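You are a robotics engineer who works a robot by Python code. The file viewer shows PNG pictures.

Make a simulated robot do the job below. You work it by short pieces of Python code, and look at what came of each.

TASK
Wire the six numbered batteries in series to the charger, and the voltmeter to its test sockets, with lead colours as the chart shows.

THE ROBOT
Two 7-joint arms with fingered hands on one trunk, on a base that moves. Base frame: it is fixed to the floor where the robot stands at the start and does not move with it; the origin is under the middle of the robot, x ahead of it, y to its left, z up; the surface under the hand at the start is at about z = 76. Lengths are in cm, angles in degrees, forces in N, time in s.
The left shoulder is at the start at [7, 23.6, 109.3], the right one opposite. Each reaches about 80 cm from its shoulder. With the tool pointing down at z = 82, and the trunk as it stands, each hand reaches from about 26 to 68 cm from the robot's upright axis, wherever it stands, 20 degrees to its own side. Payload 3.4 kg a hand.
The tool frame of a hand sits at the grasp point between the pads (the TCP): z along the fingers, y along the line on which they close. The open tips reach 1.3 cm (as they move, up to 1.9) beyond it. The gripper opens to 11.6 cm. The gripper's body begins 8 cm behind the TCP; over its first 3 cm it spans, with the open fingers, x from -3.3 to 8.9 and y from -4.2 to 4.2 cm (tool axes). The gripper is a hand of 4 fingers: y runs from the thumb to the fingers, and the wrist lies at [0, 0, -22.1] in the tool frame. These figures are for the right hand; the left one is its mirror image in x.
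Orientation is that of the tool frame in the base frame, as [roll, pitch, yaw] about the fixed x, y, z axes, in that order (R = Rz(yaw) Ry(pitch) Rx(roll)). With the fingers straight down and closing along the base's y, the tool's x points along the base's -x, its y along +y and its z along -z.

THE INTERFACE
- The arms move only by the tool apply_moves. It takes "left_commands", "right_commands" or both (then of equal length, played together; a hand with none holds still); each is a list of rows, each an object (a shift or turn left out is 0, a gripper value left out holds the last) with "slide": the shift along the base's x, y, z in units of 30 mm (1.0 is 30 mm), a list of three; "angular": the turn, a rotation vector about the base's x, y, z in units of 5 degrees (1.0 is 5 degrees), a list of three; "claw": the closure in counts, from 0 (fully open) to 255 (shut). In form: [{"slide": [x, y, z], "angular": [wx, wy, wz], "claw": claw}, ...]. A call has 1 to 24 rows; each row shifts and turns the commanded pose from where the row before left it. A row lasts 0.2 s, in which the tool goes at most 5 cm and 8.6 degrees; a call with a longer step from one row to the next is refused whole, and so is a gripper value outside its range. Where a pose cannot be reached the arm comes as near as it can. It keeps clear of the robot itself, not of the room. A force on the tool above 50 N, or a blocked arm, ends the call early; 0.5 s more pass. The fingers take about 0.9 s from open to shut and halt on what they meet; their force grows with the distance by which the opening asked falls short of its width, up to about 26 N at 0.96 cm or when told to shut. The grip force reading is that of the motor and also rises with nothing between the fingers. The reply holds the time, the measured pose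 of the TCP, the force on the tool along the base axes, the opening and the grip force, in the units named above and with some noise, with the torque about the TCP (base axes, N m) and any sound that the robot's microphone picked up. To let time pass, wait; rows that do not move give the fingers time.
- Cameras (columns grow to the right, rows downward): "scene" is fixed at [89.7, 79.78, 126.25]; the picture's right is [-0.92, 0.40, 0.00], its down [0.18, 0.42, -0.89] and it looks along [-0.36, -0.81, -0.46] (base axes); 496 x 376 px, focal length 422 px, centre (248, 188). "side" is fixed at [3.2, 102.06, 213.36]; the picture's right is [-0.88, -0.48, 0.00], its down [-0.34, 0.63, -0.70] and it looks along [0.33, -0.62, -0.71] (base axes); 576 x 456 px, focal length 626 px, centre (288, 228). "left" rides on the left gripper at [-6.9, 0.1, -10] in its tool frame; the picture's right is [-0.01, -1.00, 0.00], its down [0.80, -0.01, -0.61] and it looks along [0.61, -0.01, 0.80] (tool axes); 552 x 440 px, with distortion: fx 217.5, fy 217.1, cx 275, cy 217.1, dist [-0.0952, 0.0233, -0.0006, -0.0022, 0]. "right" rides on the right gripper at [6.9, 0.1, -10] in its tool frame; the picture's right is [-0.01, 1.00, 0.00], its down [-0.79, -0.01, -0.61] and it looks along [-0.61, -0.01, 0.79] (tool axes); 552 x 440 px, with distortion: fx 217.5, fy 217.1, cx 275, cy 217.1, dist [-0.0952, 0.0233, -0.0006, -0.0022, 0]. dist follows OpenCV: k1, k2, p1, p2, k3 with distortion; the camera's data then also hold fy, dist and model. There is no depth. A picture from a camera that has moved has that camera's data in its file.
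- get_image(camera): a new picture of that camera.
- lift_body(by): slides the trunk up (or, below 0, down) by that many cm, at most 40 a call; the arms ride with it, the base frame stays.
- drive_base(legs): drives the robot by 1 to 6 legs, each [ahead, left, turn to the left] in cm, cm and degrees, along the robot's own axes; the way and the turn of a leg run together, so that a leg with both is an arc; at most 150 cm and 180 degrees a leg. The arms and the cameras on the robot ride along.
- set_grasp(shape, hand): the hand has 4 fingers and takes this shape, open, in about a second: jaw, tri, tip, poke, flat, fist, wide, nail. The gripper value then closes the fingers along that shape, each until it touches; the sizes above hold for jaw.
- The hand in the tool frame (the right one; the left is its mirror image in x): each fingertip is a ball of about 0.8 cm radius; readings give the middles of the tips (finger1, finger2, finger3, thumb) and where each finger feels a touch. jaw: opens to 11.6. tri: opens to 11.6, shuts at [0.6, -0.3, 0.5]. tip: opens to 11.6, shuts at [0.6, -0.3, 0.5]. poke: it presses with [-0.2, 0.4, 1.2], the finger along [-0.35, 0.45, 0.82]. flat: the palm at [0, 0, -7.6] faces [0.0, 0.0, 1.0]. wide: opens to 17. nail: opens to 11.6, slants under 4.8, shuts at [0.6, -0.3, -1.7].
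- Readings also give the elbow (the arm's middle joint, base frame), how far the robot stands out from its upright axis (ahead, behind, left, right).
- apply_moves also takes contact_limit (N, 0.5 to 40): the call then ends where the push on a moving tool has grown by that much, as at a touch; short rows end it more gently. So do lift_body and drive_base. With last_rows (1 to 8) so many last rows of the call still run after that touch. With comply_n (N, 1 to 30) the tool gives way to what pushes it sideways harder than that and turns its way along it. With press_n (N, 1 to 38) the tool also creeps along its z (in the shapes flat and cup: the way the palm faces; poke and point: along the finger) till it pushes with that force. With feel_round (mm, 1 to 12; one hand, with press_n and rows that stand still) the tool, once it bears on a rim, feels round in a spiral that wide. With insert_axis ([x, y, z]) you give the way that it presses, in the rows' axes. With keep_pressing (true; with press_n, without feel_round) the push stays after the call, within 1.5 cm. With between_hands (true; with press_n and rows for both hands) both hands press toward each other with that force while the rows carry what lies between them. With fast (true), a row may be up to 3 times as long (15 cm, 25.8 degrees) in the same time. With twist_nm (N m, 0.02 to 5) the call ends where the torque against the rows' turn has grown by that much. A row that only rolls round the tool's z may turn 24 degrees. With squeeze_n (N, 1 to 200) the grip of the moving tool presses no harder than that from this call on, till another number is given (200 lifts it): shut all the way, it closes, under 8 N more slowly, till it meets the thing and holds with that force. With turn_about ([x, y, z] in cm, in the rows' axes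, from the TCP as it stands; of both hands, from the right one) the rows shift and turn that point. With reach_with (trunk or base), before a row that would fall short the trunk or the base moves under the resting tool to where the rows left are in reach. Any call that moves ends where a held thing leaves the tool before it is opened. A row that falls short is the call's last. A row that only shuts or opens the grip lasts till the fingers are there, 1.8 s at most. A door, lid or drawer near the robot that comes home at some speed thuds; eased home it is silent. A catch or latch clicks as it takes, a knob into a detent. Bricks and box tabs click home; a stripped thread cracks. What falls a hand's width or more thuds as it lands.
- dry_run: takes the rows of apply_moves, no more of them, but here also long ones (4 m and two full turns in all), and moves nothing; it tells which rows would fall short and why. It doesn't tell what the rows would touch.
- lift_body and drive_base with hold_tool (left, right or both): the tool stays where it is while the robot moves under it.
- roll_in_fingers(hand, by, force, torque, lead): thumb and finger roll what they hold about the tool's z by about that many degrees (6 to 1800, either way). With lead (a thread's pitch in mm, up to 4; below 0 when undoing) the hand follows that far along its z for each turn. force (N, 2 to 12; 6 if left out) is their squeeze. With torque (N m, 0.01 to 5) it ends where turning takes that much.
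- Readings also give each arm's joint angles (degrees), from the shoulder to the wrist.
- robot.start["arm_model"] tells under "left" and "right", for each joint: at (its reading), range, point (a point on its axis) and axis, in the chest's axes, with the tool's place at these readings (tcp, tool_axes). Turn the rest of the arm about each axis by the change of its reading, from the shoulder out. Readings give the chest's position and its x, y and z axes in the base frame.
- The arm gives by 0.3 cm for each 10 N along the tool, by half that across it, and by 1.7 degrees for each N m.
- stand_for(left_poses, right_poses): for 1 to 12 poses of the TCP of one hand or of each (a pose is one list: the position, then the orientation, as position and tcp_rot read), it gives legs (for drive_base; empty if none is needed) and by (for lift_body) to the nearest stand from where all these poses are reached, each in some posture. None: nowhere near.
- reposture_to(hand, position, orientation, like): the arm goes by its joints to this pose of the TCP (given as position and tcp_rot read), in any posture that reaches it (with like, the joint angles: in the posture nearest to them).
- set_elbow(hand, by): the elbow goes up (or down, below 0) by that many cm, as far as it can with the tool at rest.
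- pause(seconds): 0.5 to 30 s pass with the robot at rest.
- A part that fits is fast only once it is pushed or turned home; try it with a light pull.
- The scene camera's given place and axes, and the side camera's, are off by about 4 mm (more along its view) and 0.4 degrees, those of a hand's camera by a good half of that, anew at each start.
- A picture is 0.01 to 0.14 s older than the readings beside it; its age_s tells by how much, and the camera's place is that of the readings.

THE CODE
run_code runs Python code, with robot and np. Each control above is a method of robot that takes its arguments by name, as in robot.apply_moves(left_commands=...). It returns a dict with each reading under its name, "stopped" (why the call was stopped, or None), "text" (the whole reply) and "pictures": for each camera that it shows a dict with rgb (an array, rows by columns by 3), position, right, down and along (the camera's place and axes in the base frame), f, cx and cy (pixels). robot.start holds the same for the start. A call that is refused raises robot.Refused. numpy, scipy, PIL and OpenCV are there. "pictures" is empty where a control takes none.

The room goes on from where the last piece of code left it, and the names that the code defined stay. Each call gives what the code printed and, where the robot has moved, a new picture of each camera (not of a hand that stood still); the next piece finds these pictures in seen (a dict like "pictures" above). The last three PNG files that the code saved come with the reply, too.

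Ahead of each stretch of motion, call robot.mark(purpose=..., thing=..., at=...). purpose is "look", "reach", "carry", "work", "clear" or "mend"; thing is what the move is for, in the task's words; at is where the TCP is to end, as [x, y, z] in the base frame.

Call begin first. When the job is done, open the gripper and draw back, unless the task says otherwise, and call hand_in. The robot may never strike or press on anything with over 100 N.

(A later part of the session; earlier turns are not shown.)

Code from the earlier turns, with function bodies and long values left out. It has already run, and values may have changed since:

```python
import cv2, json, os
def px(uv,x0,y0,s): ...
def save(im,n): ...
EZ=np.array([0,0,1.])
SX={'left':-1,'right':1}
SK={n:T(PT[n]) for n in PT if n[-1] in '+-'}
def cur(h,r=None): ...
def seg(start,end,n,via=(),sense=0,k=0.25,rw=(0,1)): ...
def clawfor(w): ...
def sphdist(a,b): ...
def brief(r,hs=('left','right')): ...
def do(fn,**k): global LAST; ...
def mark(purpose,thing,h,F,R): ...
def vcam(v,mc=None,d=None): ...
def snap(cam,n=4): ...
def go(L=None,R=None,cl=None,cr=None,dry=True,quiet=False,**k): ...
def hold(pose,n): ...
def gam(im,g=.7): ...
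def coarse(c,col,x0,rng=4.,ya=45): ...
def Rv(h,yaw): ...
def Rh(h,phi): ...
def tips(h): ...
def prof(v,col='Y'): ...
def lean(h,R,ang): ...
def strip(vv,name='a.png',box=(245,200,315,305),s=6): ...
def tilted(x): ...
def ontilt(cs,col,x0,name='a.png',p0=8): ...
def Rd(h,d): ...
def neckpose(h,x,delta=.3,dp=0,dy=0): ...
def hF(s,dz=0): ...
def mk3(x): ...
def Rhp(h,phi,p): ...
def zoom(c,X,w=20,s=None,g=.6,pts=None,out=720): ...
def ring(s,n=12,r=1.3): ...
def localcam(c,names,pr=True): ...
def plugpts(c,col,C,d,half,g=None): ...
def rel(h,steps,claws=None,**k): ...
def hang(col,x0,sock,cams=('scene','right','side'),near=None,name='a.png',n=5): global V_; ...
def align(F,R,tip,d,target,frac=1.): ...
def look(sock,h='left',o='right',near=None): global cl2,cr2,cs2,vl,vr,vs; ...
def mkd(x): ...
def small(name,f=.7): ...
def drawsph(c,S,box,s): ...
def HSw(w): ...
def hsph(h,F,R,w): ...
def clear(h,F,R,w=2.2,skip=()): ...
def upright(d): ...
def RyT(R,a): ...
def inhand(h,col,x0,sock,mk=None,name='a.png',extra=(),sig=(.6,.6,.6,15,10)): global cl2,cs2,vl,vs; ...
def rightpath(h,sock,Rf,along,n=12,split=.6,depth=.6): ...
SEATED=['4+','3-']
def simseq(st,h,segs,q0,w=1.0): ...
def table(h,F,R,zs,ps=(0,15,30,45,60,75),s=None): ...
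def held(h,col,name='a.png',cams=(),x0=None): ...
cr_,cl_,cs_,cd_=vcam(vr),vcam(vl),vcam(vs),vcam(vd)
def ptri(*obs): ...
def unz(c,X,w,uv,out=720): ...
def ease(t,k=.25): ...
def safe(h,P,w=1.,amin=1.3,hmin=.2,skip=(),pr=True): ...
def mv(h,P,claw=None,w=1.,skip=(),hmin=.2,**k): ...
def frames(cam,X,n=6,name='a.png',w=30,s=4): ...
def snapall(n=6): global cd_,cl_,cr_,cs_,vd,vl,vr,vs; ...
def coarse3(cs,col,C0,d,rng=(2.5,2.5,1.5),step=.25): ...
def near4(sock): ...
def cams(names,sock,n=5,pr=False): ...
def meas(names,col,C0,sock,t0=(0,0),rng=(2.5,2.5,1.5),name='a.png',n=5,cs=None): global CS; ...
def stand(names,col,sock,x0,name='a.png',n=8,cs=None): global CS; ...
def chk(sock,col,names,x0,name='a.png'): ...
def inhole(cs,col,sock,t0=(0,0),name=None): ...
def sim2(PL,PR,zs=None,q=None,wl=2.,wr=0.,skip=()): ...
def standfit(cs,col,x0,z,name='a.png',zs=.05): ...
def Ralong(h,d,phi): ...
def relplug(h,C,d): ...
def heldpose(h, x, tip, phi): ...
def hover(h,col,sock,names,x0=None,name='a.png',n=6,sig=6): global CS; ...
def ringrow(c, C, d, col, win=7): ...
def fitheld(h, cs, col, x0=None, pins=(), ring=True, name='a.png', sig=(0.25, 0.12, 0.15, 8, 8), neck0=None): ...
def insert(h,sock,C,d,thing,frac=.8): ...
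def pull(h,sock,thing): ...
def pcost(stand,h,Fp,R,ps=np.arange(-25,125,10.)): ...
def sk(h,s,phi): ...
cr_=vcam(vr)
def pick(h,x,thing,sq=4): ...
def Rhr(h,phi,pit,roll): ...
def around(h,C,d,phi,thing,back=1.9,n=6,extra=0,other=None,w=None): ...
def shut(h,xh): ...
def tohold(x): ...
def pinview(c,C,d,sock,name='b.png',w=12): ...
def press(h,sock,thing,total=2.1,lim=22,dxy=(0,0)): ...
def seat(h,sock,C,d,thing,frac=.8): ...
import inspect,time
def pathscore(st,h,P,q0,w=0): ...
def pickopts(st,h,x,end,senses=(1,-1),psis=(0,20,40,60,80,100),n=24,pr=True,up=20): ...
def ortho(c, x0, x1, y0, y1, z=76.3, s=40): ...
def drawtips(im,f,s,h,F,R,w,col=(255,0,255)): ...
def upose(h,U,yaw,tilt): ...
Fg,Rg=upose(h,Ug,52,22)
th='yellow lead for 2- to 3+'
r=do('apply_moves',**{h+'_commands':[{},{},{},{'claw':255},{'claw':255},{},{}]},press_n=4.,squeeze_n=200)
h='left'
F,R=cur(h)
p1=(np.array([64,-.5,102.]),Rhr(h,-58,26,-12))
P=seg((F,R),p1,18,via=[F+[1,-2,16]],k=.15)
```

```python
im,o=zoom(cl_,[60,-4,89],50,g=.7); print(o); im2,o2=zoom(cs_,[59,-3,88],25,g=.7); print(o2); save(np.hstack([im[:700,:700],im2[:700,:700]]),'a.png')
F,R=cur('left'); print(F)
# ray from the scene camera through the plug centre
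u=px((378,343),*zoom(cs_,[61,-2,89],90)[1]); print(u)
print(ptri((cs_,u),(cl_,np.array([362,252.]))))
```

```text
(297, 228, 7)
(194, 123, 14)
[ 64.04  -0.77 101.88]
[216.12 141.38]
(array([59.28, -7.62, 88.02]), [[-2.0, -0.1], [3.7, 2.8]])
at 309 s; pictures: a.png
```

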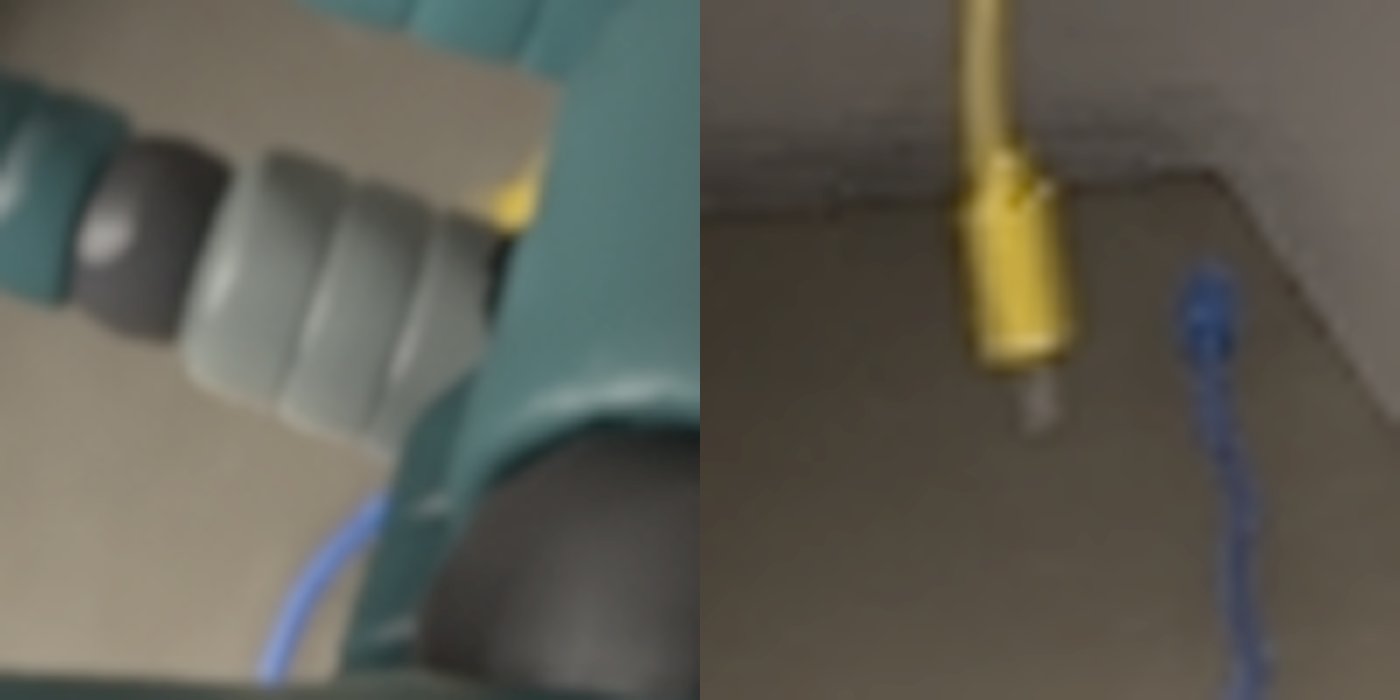

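```python
F,R=cur('left')
pL=(np.array([81.0,1.2,104.]),Rhr('left',-46,26,-12))
pR=(np.array([72.3,-8.0,91.3]),Rhp('right',27,8))
PL=seg((F,R),pL,16,via=[F+[5,0,2]],k=.5)
PR=hold(cur('right'),3)+seg(cur('right'),pR,15,via=[np.array([66,-22,91.5]),np.array([66,-10,91.5])],k=.4)
qL,qR=sim2(PL,PR,wl=0,wr=2.2)
PL2=PL+[PL[-1]]*2
print([round(float(sphdist(hsph('right',*r,2.2),np.array([np.r_[l[0]+[-3.5,-6.9,z],.65] for z in(-16,-14,-11,-8)]))),1) for l,r in zip(PL2,PR)])
g=(np.array([77.8,-5.7,90.3]),Rhp('right',27,4)); s=(SK['3+']+[0,0,3.4],Rhp('right',27,4))
sim2([(pL[0]-[0,0,2.5],pL[1])],seg(pR,g,6)+seg(g,s,4),q=(qL,qR),wl=0,wr=2.2)
```

```text
left [ 15  21 -25 114  24 -52  82] psi 32 m 5 j 3 arm {} hand {}
   right [-14 -17  -5  98  66 -35   2] psi -17 m 5 j 3 arm {} hand {'4-': 2.4}
   between 9.3 (row 17)
[14.6, 14.5, 14.3, 14.0, 13.3, 12.3, 11.1, 10.0, 9.3, 8.5, 7.6, 6.9, 6.5, 6.0, 5.4, 4.7, 4.2, 4.0]
   left [ 13  21 -25 111  23 -48  81] psi 32 m 32 j 4 arm {} hand {}
   right [ -4 -17  -6  79  88 -29 -19] psi -14 m 5 j 4 arm {} hand {'4-': 1.0, 'boxes': 2.5}
   between 5.6 (row 5)
at 309 s; pictures: none, as the robot has not moved
```

```python
mark('carry',th,'left',*pL)
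go(L=PL,R=PR); tips('left')
def track(names,col,C0,sock,n=4,rng=(3,3,2.5)):
    out=[]
    for i in range(n):
        cs=[vcam(snap(c,1)) for c in names]; C,s=coarse3(cs,col,np.array(C0,float),-EZ,rng); out.append(C); print('  ',np.round(C,1),round(s,2))
    return np.array(out),cs
o,cs=track(['right','scene'],'Y',[77.5,-5.7,90],'3+')
save(np.hstack([zoom(c,o[-1],w,g=.7,pts=[o[-1],SK['3+']])[0] for c,w in zip(cs,(90,30))]),'a.png')
```

```text
t 313.9 stopped: None stand [ 24.81   2.2  -10.34 127.52]
  left F [ 81.02   1.3  103.87] z [ 0.69 -0.58 -0.43] w 0.0 g 11.3 f [-1.19 -0.17 -0.3 ] q [ 14  20 -24 114  23 -53  80] el [ 45.8  30.4 102.8]
  right F [72.23 -7.89 91.41] z [ 0.89  0.44 -0.14] w 2.18 g 0.1 f [-0.06 -0.31  0.  ] q [-14  -8 -12  99  68 -27   9] el [ 24.2 -17.4 100.5]
   tips [[-1.94, 0.74, -1.85], [1.84, 0.48, -1.72], [1.87, -0.43, -1.68], [-1.9, -0.49, -1.86]] touch None
   [78.2 -3.4 89. ] 1.85
   [78.2 -3.4 89. ] 1.85
   [78.5 -3.4 89. ] 1.87
   [78.8 -3.4 89.8] 1.83
at 314 s; pictures: scene, right, left, side, a.png
```

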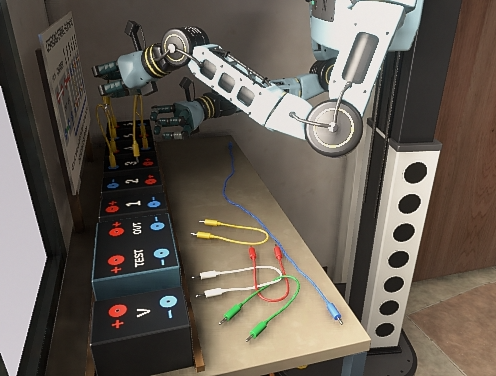

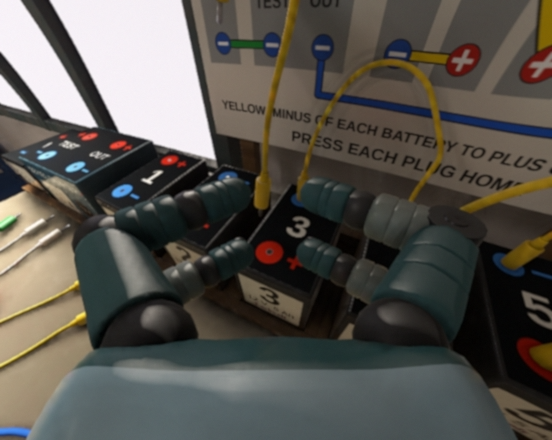

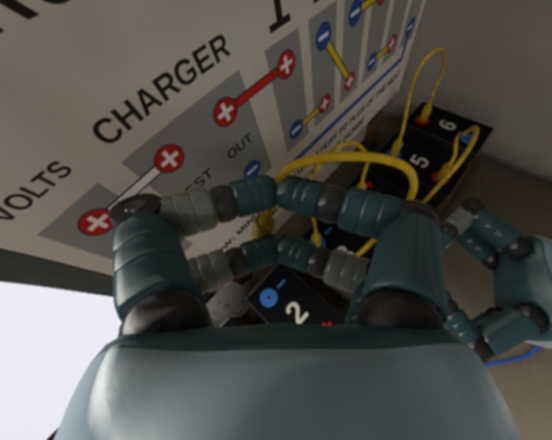

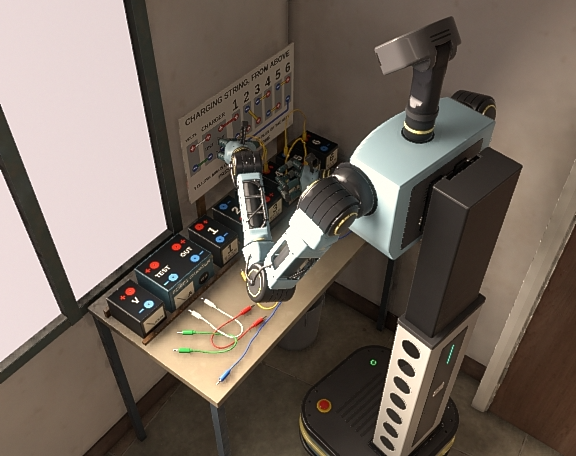

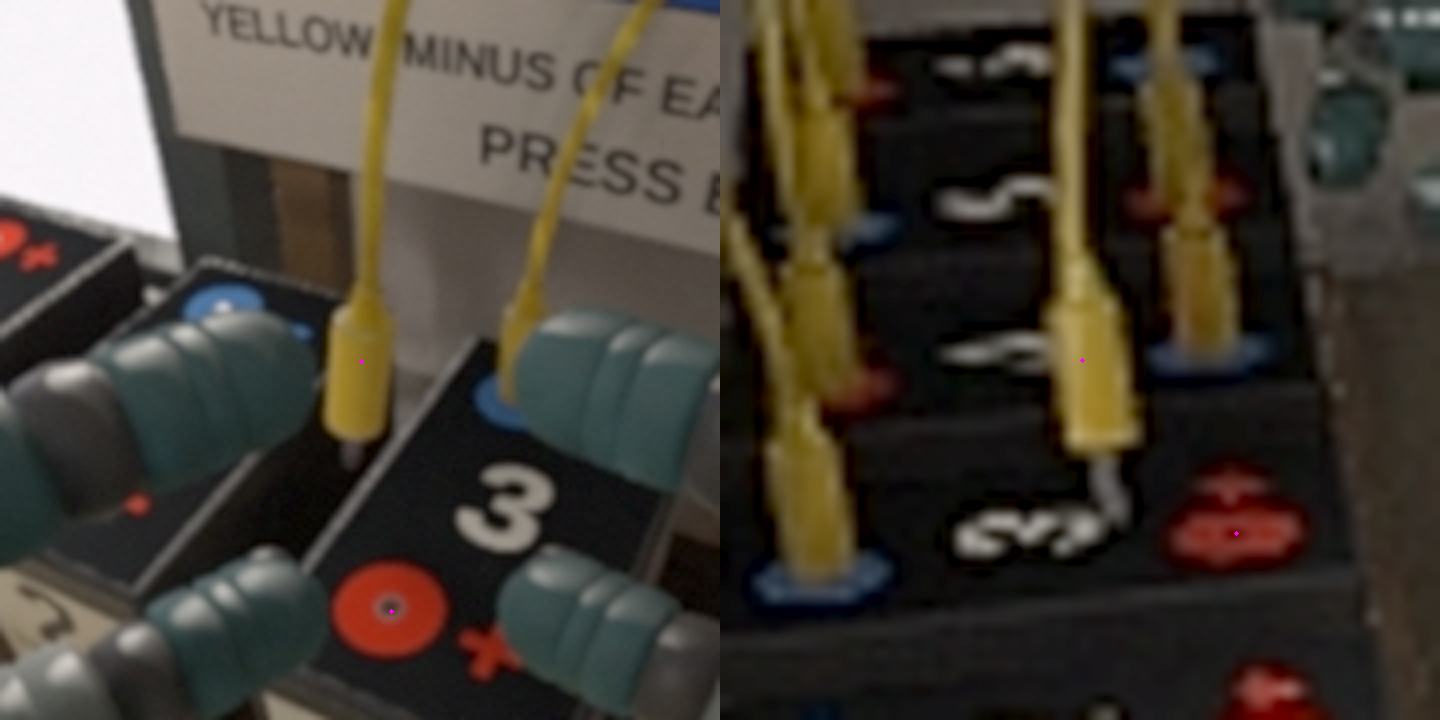

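```python
def watch(names,col,C0,n=8,dt=.1,rng=(3,3,2)):
    S=[]
    for i in range(n):
        S.append([snap(c,1) for c in names]); time.sleep(dt)
    out=[]
    for v in S:
        cs=[vcam(x) for x in v]; C,s=coarse3(cs,col,np.array(C0,float),-EZ,rng); out.append(C); print('  ',np.round(C,1),round(s,2))
    out=np.array(out); print('mid',(out.max(0)+out.min(0))/2,'amp',(out.max(0)-out.min(0))/2); return out
o=watch(['right','scene'],'Y',[78.3,-4.5,89.3])
```

```text
[79.3 -3.5 89. ] 1.83
   [79.3 -3.5 89. ] 1.83
   [79.3 -3.5 89. ] 1.85
   [79.3 -3.5 89. ] 1.82
   [79.3 -3.5 89. ] 1.84
   [79.3 -3.5 89. ] 1.84
   [79.3 -3.5 89. ] 1.84
   [79.3 -3.5 89. ] 1.83
mid [79.3  -3.5  89.05] amp [0. 0. 0.]
at 315 s; pictures: none, as the robot has not moved
```

```python
o=watch(['right','scene'],'Y',[78.3,-4.5,89.3],n=4,dt=.2)
CS=cams(['right','scene'],'3+',3); x=meas(None,'Y',o[-1],'3+',cs=CS,rng=(1,1,1))
```

```text
[79.3 -3.5 89. ] 1.84
   [79.3 -3.5 89. ] 1.83
   [79.3 -3.5 89. ] 1.82
   [79.3 -3.5 89. ] 1.83
mid [79.3  -3.5  89.05] amp [0. 0. 0.]
fit [79.09 -3.62 89.34  3.05  9.25] bias -0.14 n [74, 28] rms 0.13 
score 1.83 tip rel 3+ [3.   2.15 1.35] d [ 0.05  0.16 -0.99]
at 315 s; pictures: a.png
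```

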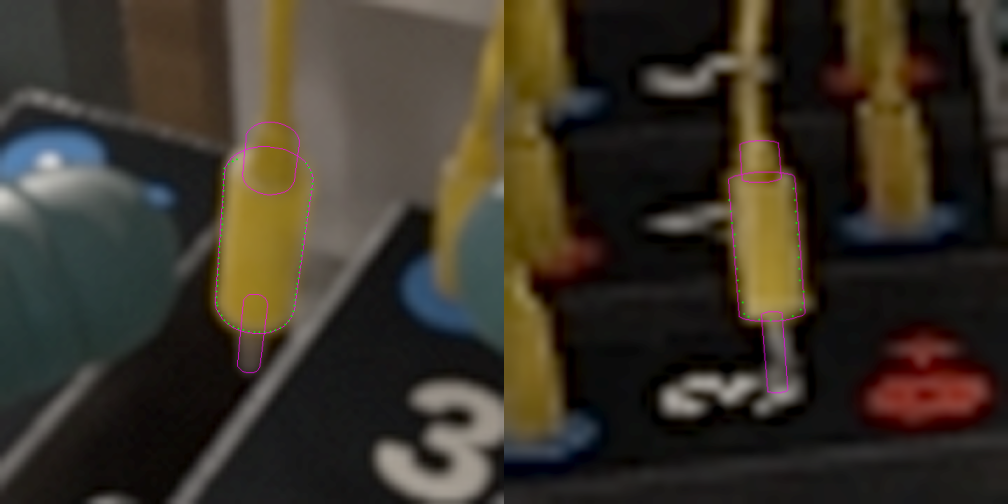

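```python
F,R=cur('left')
F1=F+[-.6,-2.7,-.7]; F2=F+[-.6,-2.7,-1.6]; F3=F+[-.6,-1.7,-1.85]
P=seg((F,R),(F1,R),6,k=.5)+seg((F1,R),(F2,R),2,k=.1)+seg((F2,R),(F3,R),3,k=.3)
sim2(P,[cur('right')],wl=0,wr=2.2)
mark('carry',th,'left',F3,R); go(L=P)
CS=cams(['right','scene'],'3+',4); x=meas(None,'Y',[78,-5.8,88.05],'3+',cs=CS,rng=(3,2.5,.6))
```

```text
left [ 13  18 -26 112  20 -50  81] psi 30 m 30 j 1 arm {} hand {}
   right [-14  -8 -12  99  68 -27   9] psi -5 m 15 j 0 arm {} hand {'4-': 2.6}
   between 6.5 (row 7)
t 317.8 stopped: None stand [ 24.81   2.2  -10.34 127.52]
  left F [ 80.32  -0.61 102.15] z [ 0.69 -0.58 -0.43] w 0.0 g 11.6 f [-0.04  0.3  -0.5 ] q [ 13  17 -26 112  19 -51  80] el [ 45.3  29.2 102.2]
fit [78.93 -5.66 87.91  7.06  9.68] bias -0.05 n [64, 27] rms 0.16 
score 1.79 tip rel 3+ [ 3.05  0.12 -0.06] d [ 0.12  0.17 -0.98]
at 318 s; pictures: scene, left, side, a.png
```

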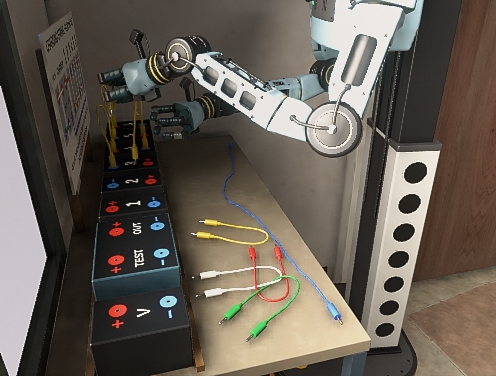

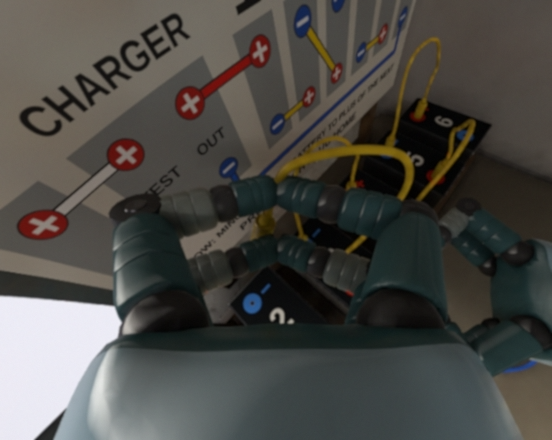

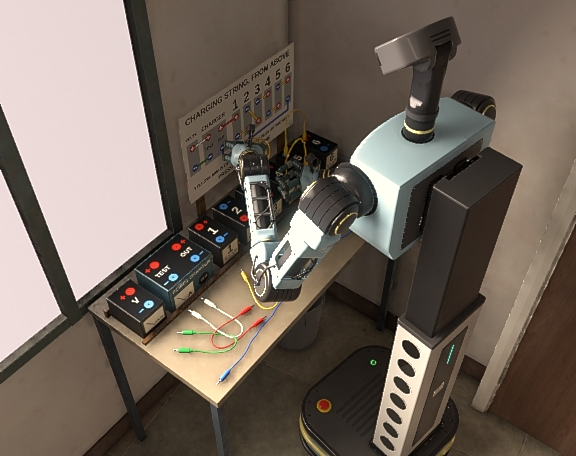

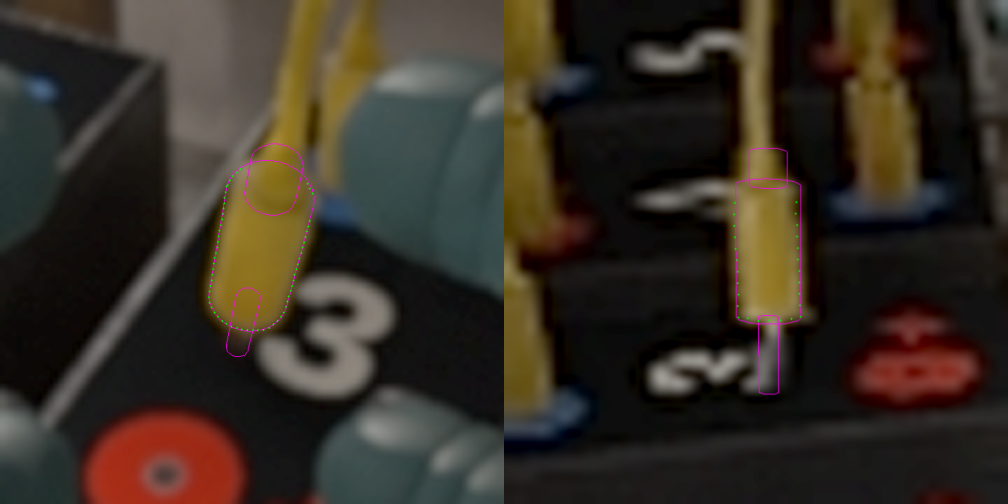

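```python
C,d=standfit(CS,'Y',[79.29,-5.17,7,9.7],85.03,name=None); print(C,d)
xh=around('right',C,d,30,th,n=8,extra=-.5)
CS=cams(['right','scene'],'3+',4)
xh,C,d=fitheld('right',CS,'Y',xh,sig=(.25,.3,.3,6,6)); print(C+3*d,d)
```

```text
fit [79.35 -5.12 85.01  8.38 10.87] bias -0.05 n [63, 27] rms 0.14 
[78.92 -5.67 87.93] [ 0.14  0.18 -0.97]
   left [ 13  17 -26 112  19 -50  81] psi 29 m 32 j 0 arm {} hand {}
   right [  3 -17   0  68 105 -41 -34] psi -16 m 5 j 13 arm {} hand {'4-': 0.5, 'boxes': 2.7}
   between 6.4 (row 7)
t 320.3 stopped: None stand [ 24.69   2.01 -10.34 127.25]
  right F [78.51 -6.29 89.99] z [0.86 0.5  0.11] w 2.18 g 0.1 f [-0.23  0.17  0.4 ] q [ 30  22 -72  69  59  34  74] el [ 39.4 -32.2 105.1]
axis in hand y -0.14 z 0.20 along 2.17 d [-0.99 -0.05  0.11]
held [ 2.15 -0.    0.43 -5.35  0.79 -0.12] n [89, 28] rms 0.14 ring 3.5
[79.09 -5.19 84.96] [ 0.04  0.17 -0.98]
at 320 s; pictures: scene, right, side, a.png
```

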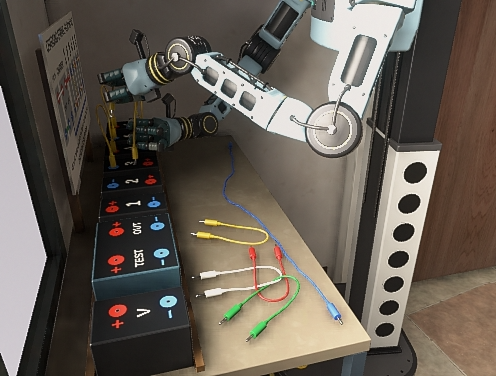

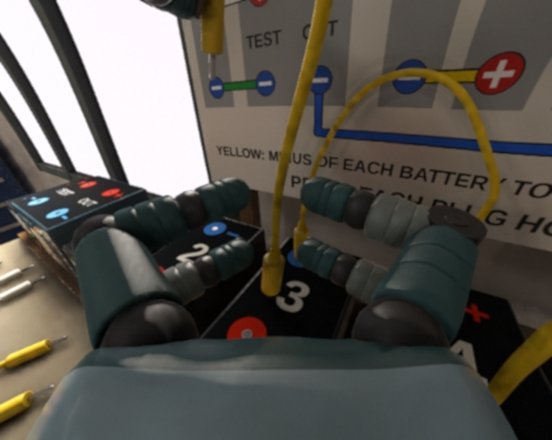

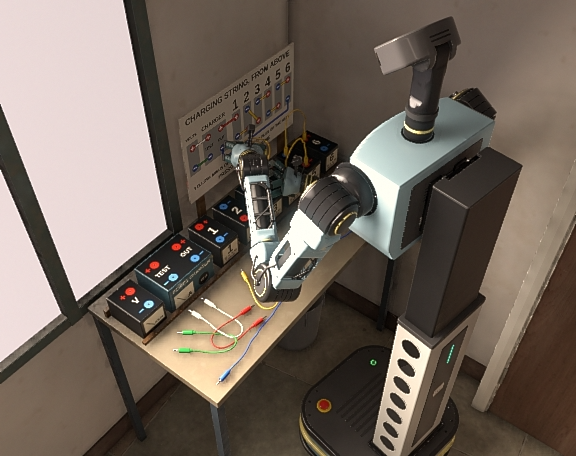

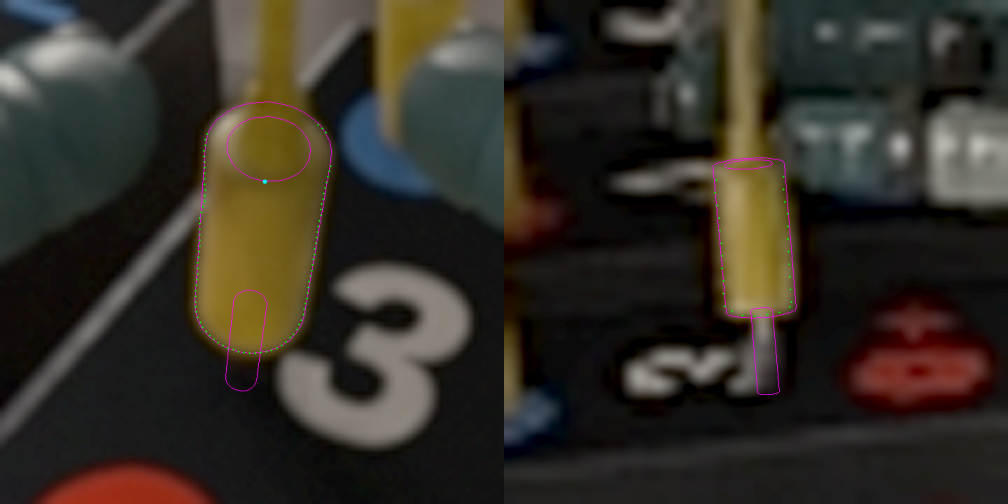

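```python
ok=shut('right',xh); print(ok)
CS=cams(['right','scene'],'3+',4)
xh,C,d=fitheld('right',CS,'Y',[2.25,0,.15,-4,1]); print(C+3*d,d)
Fp,Rp=heldpose('right',tohold(xh),SK['3+']+[0,0,.8],30); print(Fp,Rp[:,2])
F,R=cur('right'); PR=seg((F,R),(Fp,Rp),7,via=[F+[0,0,1.3]],k=.5)
Fl,Rl=cur('left'); pL=(np.array([81.5,2.5,101.]),Rhr('left',-50,22,-5)); PL=seg((Fl,Rl),pL,7,k=.5)
sim2(PL,PR,wl=0,wr=0)
```

```text
t 322.0 stopped: None stand [ 24.66   2.02 -10.34 127.25]
  right F [78.77 -6.12 90.27] z [0.86 0.5  0.11] w 0.0 g 26.3 f [-0.15 -0.3   0.68] q [ 30  21 -72  69  59  33  74] el [ 39.8 -32.  105. ]
    right_touch : [None, [-2.02, 0.37, -1.81], [-1.94, -0.3, -1.75], None]
   tips [[1.85, 0.67, -1.79], [-1.92, 0.78, -1.76], [-1.83, -0.78, -1.81], [1.84, -0.53, -1.84]] touch [None, [-2.02, 0.37, -1.81], [-1.94, -0.3, -1.75], None]
True
held [ 2.35  0.09  0.06 -5.92  1.69 -0.11] n [77, 28] rms 0.11 ring 8.9
[79.13 -5.14 85.03] [ 0.05  0.19 -0.98]
[76.15 -5.24 91.19] [ 0.87  0.5  -0.03]
   left [ 12  26 -22 108  43 -41  71] psi 33 m 32 j 6 arm {} hand {}
   right [ 18  23 -58  84  67  15  47] psi 53 m 44 j 7 arm {'wall': 5.3} hand {'boxes': 2.9, '4-': 2.4}
   between 5.7 (row 2)
at 322 s; pictures: scene, right, side, a.png
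```

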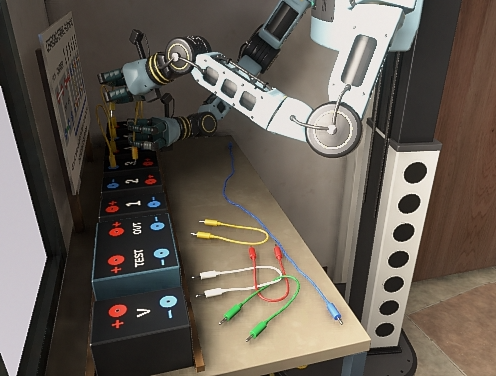

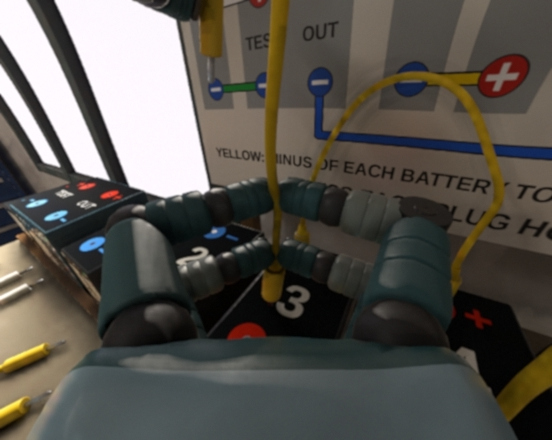

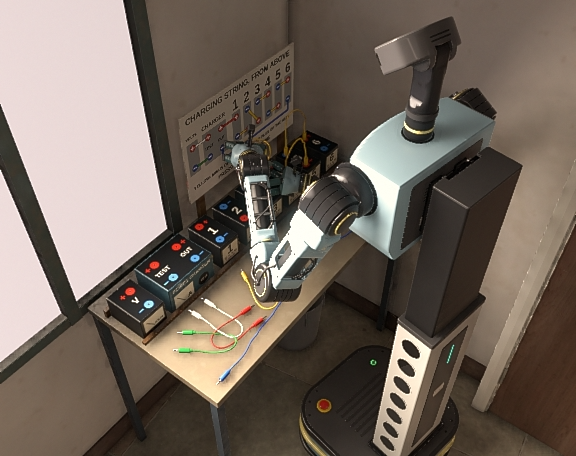

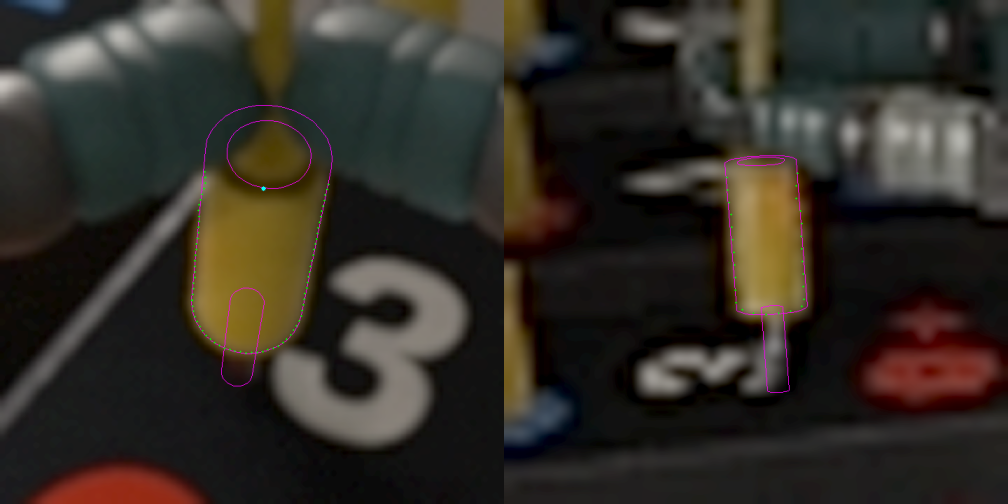

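```python
x2=xh.copy(); x2[3]=-2.5; x2[1]=.03
Fp,Rp=heldpose('right',tohold(x2),SK['3+']+[0,0,.8],30)
PR=seg((F,R),(Fp,Rp),7,via=[F+[0,0,1.3]],k=.5)
mark('carry','yellow plug to 3+','right',Fp,Rp); go(L=PL,R=PR); tips('right')
CS=cams(['right','scene'],'3+',5)
xh,C,d=fitheld('right',CS,'Y',x2); print(C+3*d-SK['3+'],d)
pinview(CS[1],C,d,'3+')
```

```text
t 323.9 stopped: None stand [ 24.67   2.05 -10.34 127.28]
  left F [ 81.69   2.59 100.84] z [ 0.62 -0.69 -0.37] w 0.0 g 11.5 f [-0.74  0.2   0.5 ] q [ 12  27 -23 108  43 -40  72] el [ 45.5  34.  103.9]
  right F [76.31 -5.37 90.97] z [ 0.87  0.5  -0.03] w 0.0 g 25.5 f [ 0.58  0.89 -0.6 ] q [ 19  23 -59  84  67  16  51] el [ 35.6 -32.5 103. ]
    right_touch : [None, [-1.99, 0.26, -1.86], [-1.95, -0.27, -1.82], None]
   tips [[1.85, 0.67, -1.79], [-1.92, 0.78, -1.76], [-1.83, -0.78, -1.81], [1.84, -0.53, -1.84]] touch [None, [-1.99, 0.26, -1.86], [-1.95, -0.27, -1.82], None]
held [ 2.27  0.04  0.02 -3.45  1.74 -0.11] n [80, 26] rms 0.11 ring 8.9
[ 0.08 -0.03  0.67] [-0.    0.02 -1.  ]
(135, 143, 30)
at 324 s; pictures: scene, right, left, side, a.png, b.png
```

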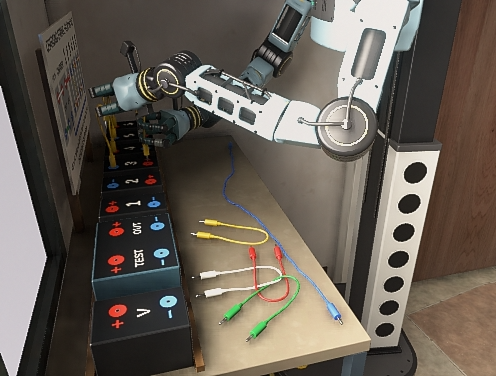

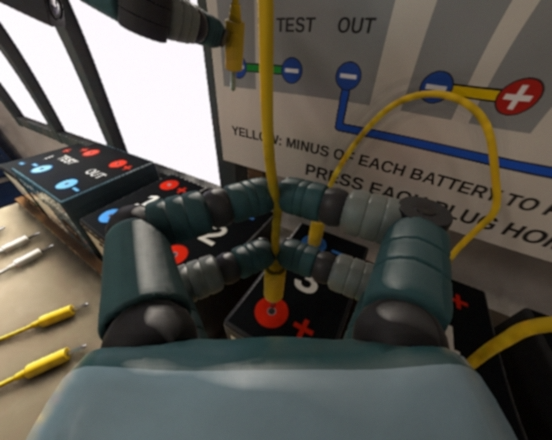

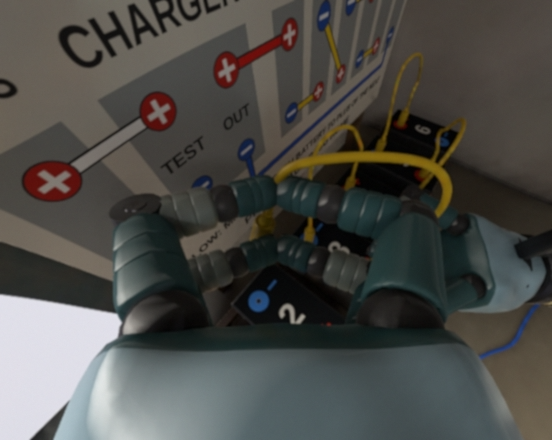

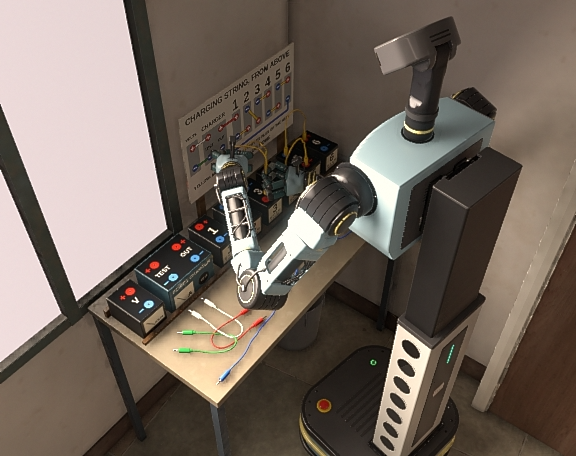

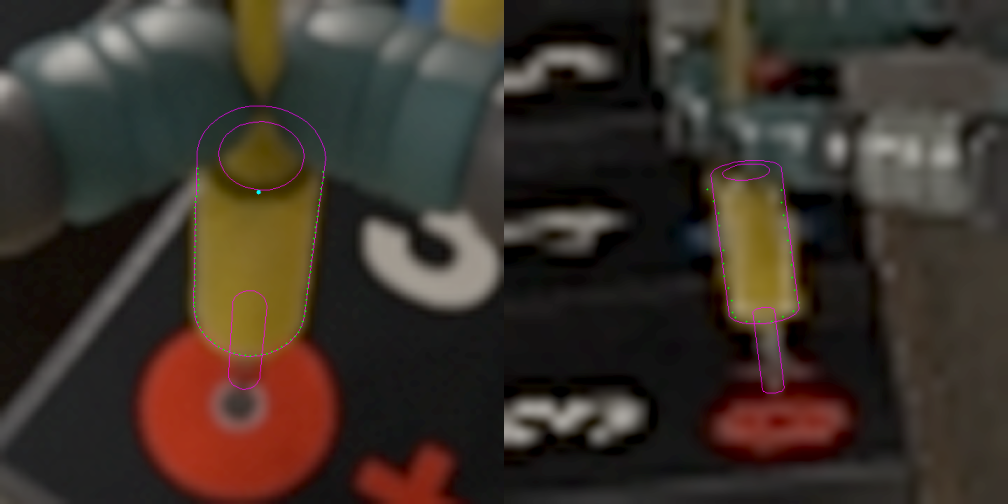

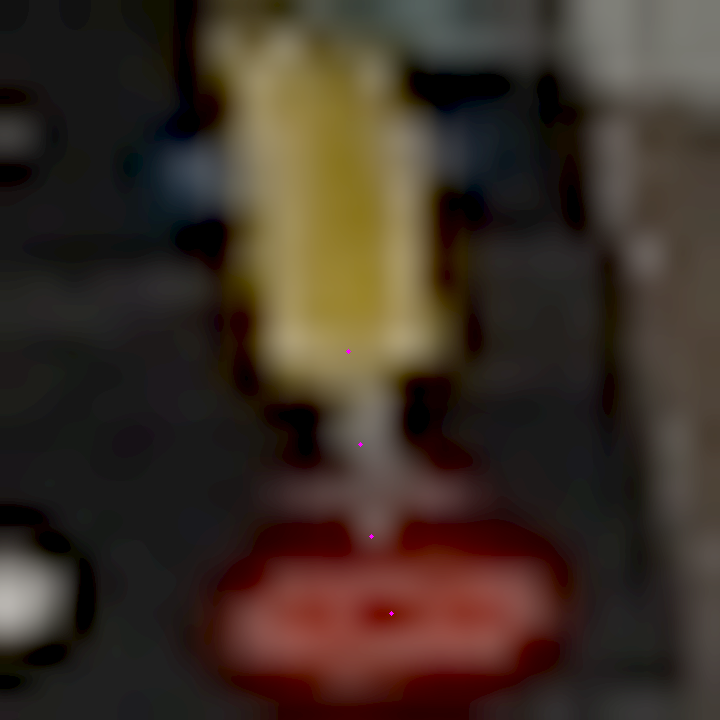

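```python
ok=seat('right','3+',C,d,'yellow lead'); print(ok,cur('right')[0]-SK['3+'],SEATED)
```

```text
t 326.1 stopped: stopped in row 7 (right hand): the force on the tool changed by as much as was asked; the commanded pose now lies on the row's line, as far along as the tool got stand [ 24.67   2.05 -10.34 127.27]
  right F [76.13 -5.08 89.75] z [ 0.87  0.5  -0.03] w 0.0 g 26.5 f [1.41 0.   0.3 ] q [ 20  23 -61  81  66  18  53] el [ 35.5 -32.3 103.4]
    right_touch : [None, [-2.02, 0.31, -1.78], [-2.01, -0.22, -1.83], None]
    stopped in row 7 (right hand) : the force on the tool changed by as much as was asked; the commanded pose now lies on the row's line, as far along as the tool got
pin depth 0.55
t 328.5 stopped: stopped in row 9 (right hand): the force on the tool changed by as much as was asked; the commanded pose now lies on the row's line, as far along as the tool got stand [ 24.58   2.05 -10.34 127.24]
  right F [76.5  -5.2  88.63] z [ 0.87  0.49 -0.04] w 0.0 g 26.0 f [-2.32 -0.03  8.  ] q [ 22  22 -63  78  64  20  56] el [ 36.3 -32.2 103.2]
    right_touch : [None, [-1.92, 0.3, -1.93], [-1.95, -0.26, -1.88], None]
    heard : snap
    stopped in row 9 (right hand) : the force on the tool changed by as much as was asked; the commanded pose now lies on the row's line, as far along as the tool got
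   tips [[1.85, 0.67, -1.79], [-1.92, 0.78, -1.76], [-1.83, -0.78, -1.81], [1.84, -0.53, -1.84]] touch [None, [-1.92, 0.3, -1.93], [-1.95, -0.26, -1.88], None]
t 329.6 stopped: None stand [ 24.84   2.03 -10.34 127.43]
  right F [76.37 -5.27 88.82] z [ 0.87  0.5  -0.03] w 0.0 g 26.7 f [-0.41  0.41 -5.9 ] q [ 21  22 -63  79  64  19  55] el [ 36.3 -32.1 103. ]
    right_touch : [None, [-2.17, 0.29, -1.83], [-2.06, -0.15, -1.78], None]
   tips [[1.85, 0.67, -1.79], [-1.92, 0.78, -1.76], [-1.98, -0.68, -1.78], [1.84, -0.53, -1.84]] touch [None, [-2.17, 0.29, -1.83], [-2.06, -0.15, -1.78], None]
True [0.13 0.02 3.79] ['4+', '3-', '5-', '6+', '4-', '5+', '3+']
at 330 s; pictures: scene, right, side
```

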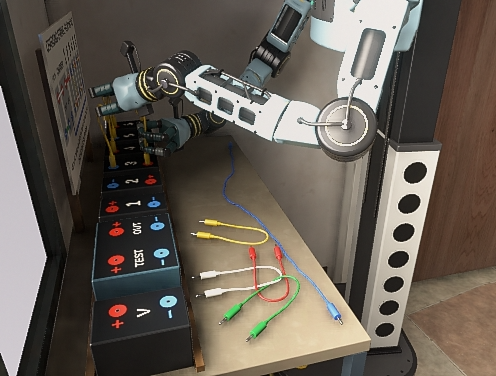

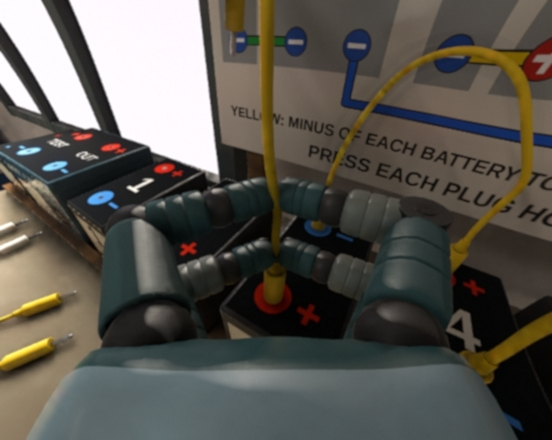

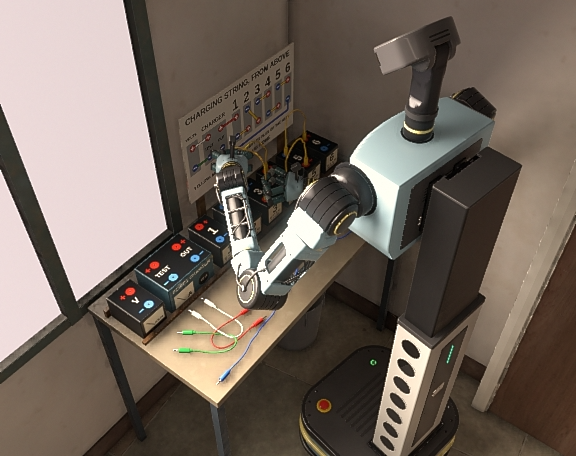

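```python
snapall(4); Fl,Rl=cur('left'); U=Fl+Rl@np.array([-3.8,0,0]); print(U)
x=meas(None,'Y',U+[.3,0,-4.6],'2-',cs=[cr_,cl_,cs_],rng=(1.5,1.5,1))
C,d=mk3(x); print('in hand',Rl.T@(C-U),Rl.T@d)
```

```text
[ 82.41   1.3  104.36]
fit [ 83.7    2.23 100.06   1.05   8.66] bias -0.45 n [66, 6, 14] rms 0.23 
score 1.00 tip rel 2- [-0.54 -2.23 12.06] d [ 0.02  0.15 -0.99]
in hand [4.06 1.2  1.77] [0.96 0.02 0.28]
at 330 s; pictures: a.png
```

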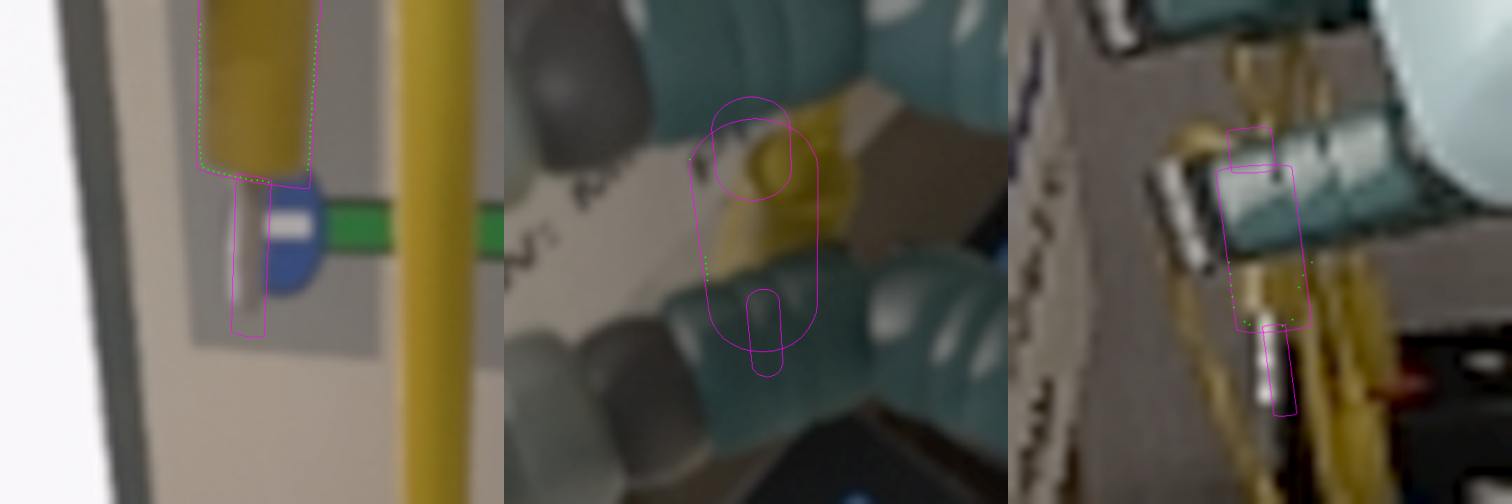

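```python
def fromU(h,U,R): return np.array(U,float)-R@np.array([3.8*SX[h],0,0]),R
F,R=cur('right'); pR=(np.array([70.5,-4.5,90.5]),Rhp('right',38,10))
PR=[(F-[0,0,.15],R)]*2+seg((F-[0,0,.15],R),pR,10,via=[F-4.5*R[:,2]],k=.4)
pL=fromU('left',SK['2-']+[-.7,-.6,9.0],Rhr('left',-52,20,4))
PL=hold((Fl,Rl),3)+seg((Fl,Rl),pL,11,via=[np.r_[pL[0][:2],98]],k=.5)
sim2(PL,PR,wl=0,wr=2.2,skip=('3+',)); print(min(clear('right',*p,2.2).get('3+',9) for p in PR[5:]))
assert sim2.worst>.5
mark('carry','yellow plug to 2-','left',*pL); go(L=PL,R=PR,cr=clawfor(2.2)); tips('left')
CS=cams(['right','scene','left'],'2-',5)
Fl,Rl=cur('left'); U=Fl+Rl@np.array([-3.8,0,0])
x=meas(None,'Y',U+[.6,.5,-4.4],'2-',cs=CS[:2],rng=(1.5,1.5,.8))
```

```text
left [ 11  28 -25  86  82 -28  37] psi 37 m 36 j 6 arm {} hand {}
   right [  5  25 -46  97  70  -5  41] psi 43 m 45 j 9 arm {'wall': 3.4} hand {'boxes': 2.6, '4-': 1.9}
   between 8.0 (row 9)
1.5
t 332.8 stopped: None stand [ 24.65   2.1  -10.34 127.36]
  left F [82.59  5.34 90.52] z [ 0.56 -0.75 -0.34] w 0.0 g 11.9 f [ 0.01 -0.1  -0.5 ] q [ 12  30 -27  88  82 -26  40] el [ 44.9  35.  104.1]
  right F [70.54 -4.31 90.92] z [ 0.78  0.61 -0.17] w 2.18 g 0.0 f [ 0.69  0.81 -0.1 ] q [  4  24 -44  98  66  -6  43] el [ 29.2 -32.3 101.6]
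   tips [[-1.94, 0.74, -1.85], [1.84, 0.48, -1.72], [1.87, -0.43, -1.68], [-1.9, -0.49, -1.86]] touch None
fit [84.23  4.75 89.74  5.4   7.64] bias -0.16 n [59, 2] rms 0.20 
score 1.29 tip rel 2- [0.22 0.24 1.74] d [ 0.09  0.13 -0.99]
at 333 s; pictures: scene, right, left, side, a.png
```

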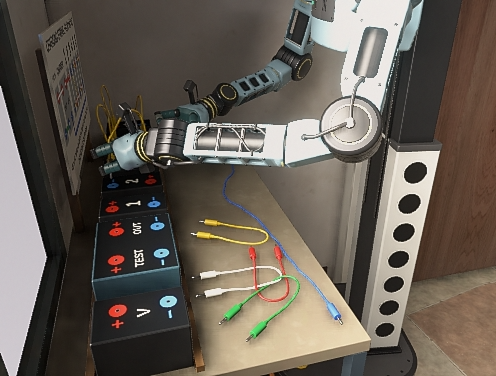

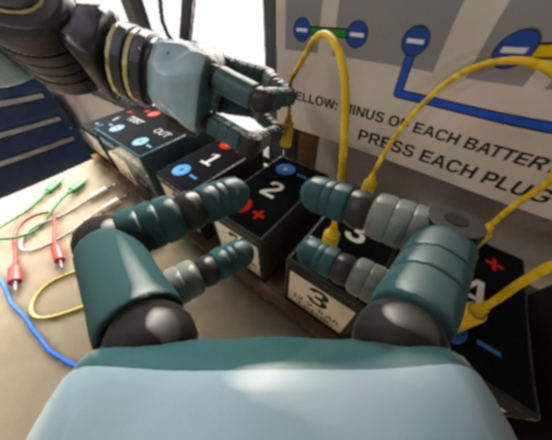

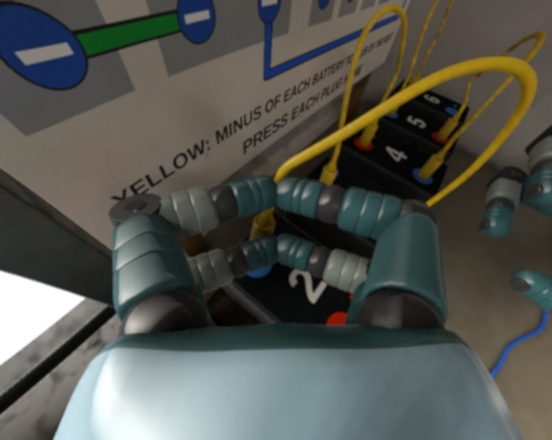

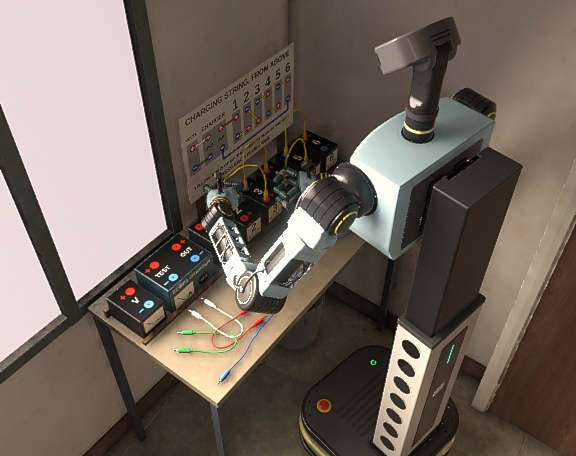

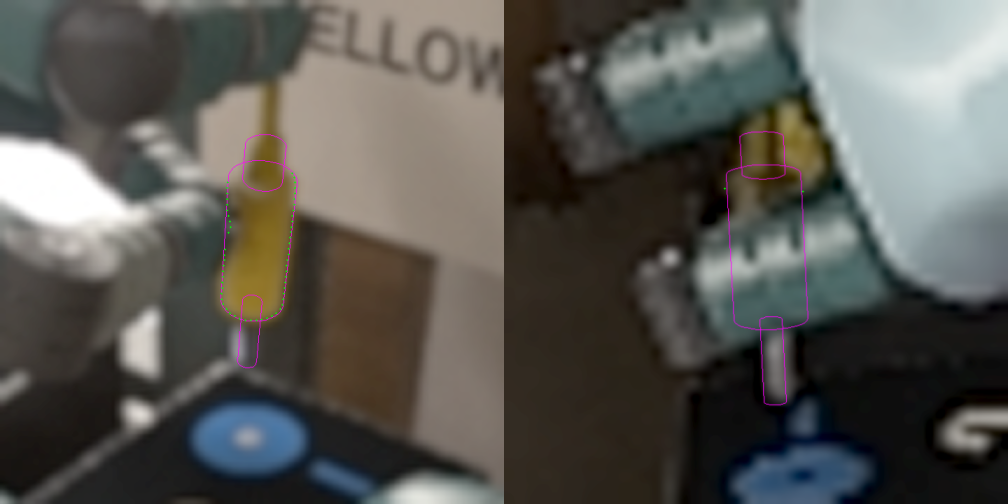

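```python
def pinzoom(cs,X,ws=(12,9),pts=None,name='b.png'):
    global PZ
    Z=[zoom(c,X,w,g=.6,pts=pts,out=648) for c,w in zip(cs,ws)]; PZ=[z[1] for z in Z]; print(PZ); save(np.hstack([z[0] for z in Z]),name)
C,d=mk3(x)
pinzoom(CS[:2],SK['2-']+[0,0,1.7],(18,12),pts=[C+1.4*d,C+3*d,SK['2-']])
```

```text
[(267, 139, 18), (99, 166, 27)]
at 333 s; pictures: b.png
```

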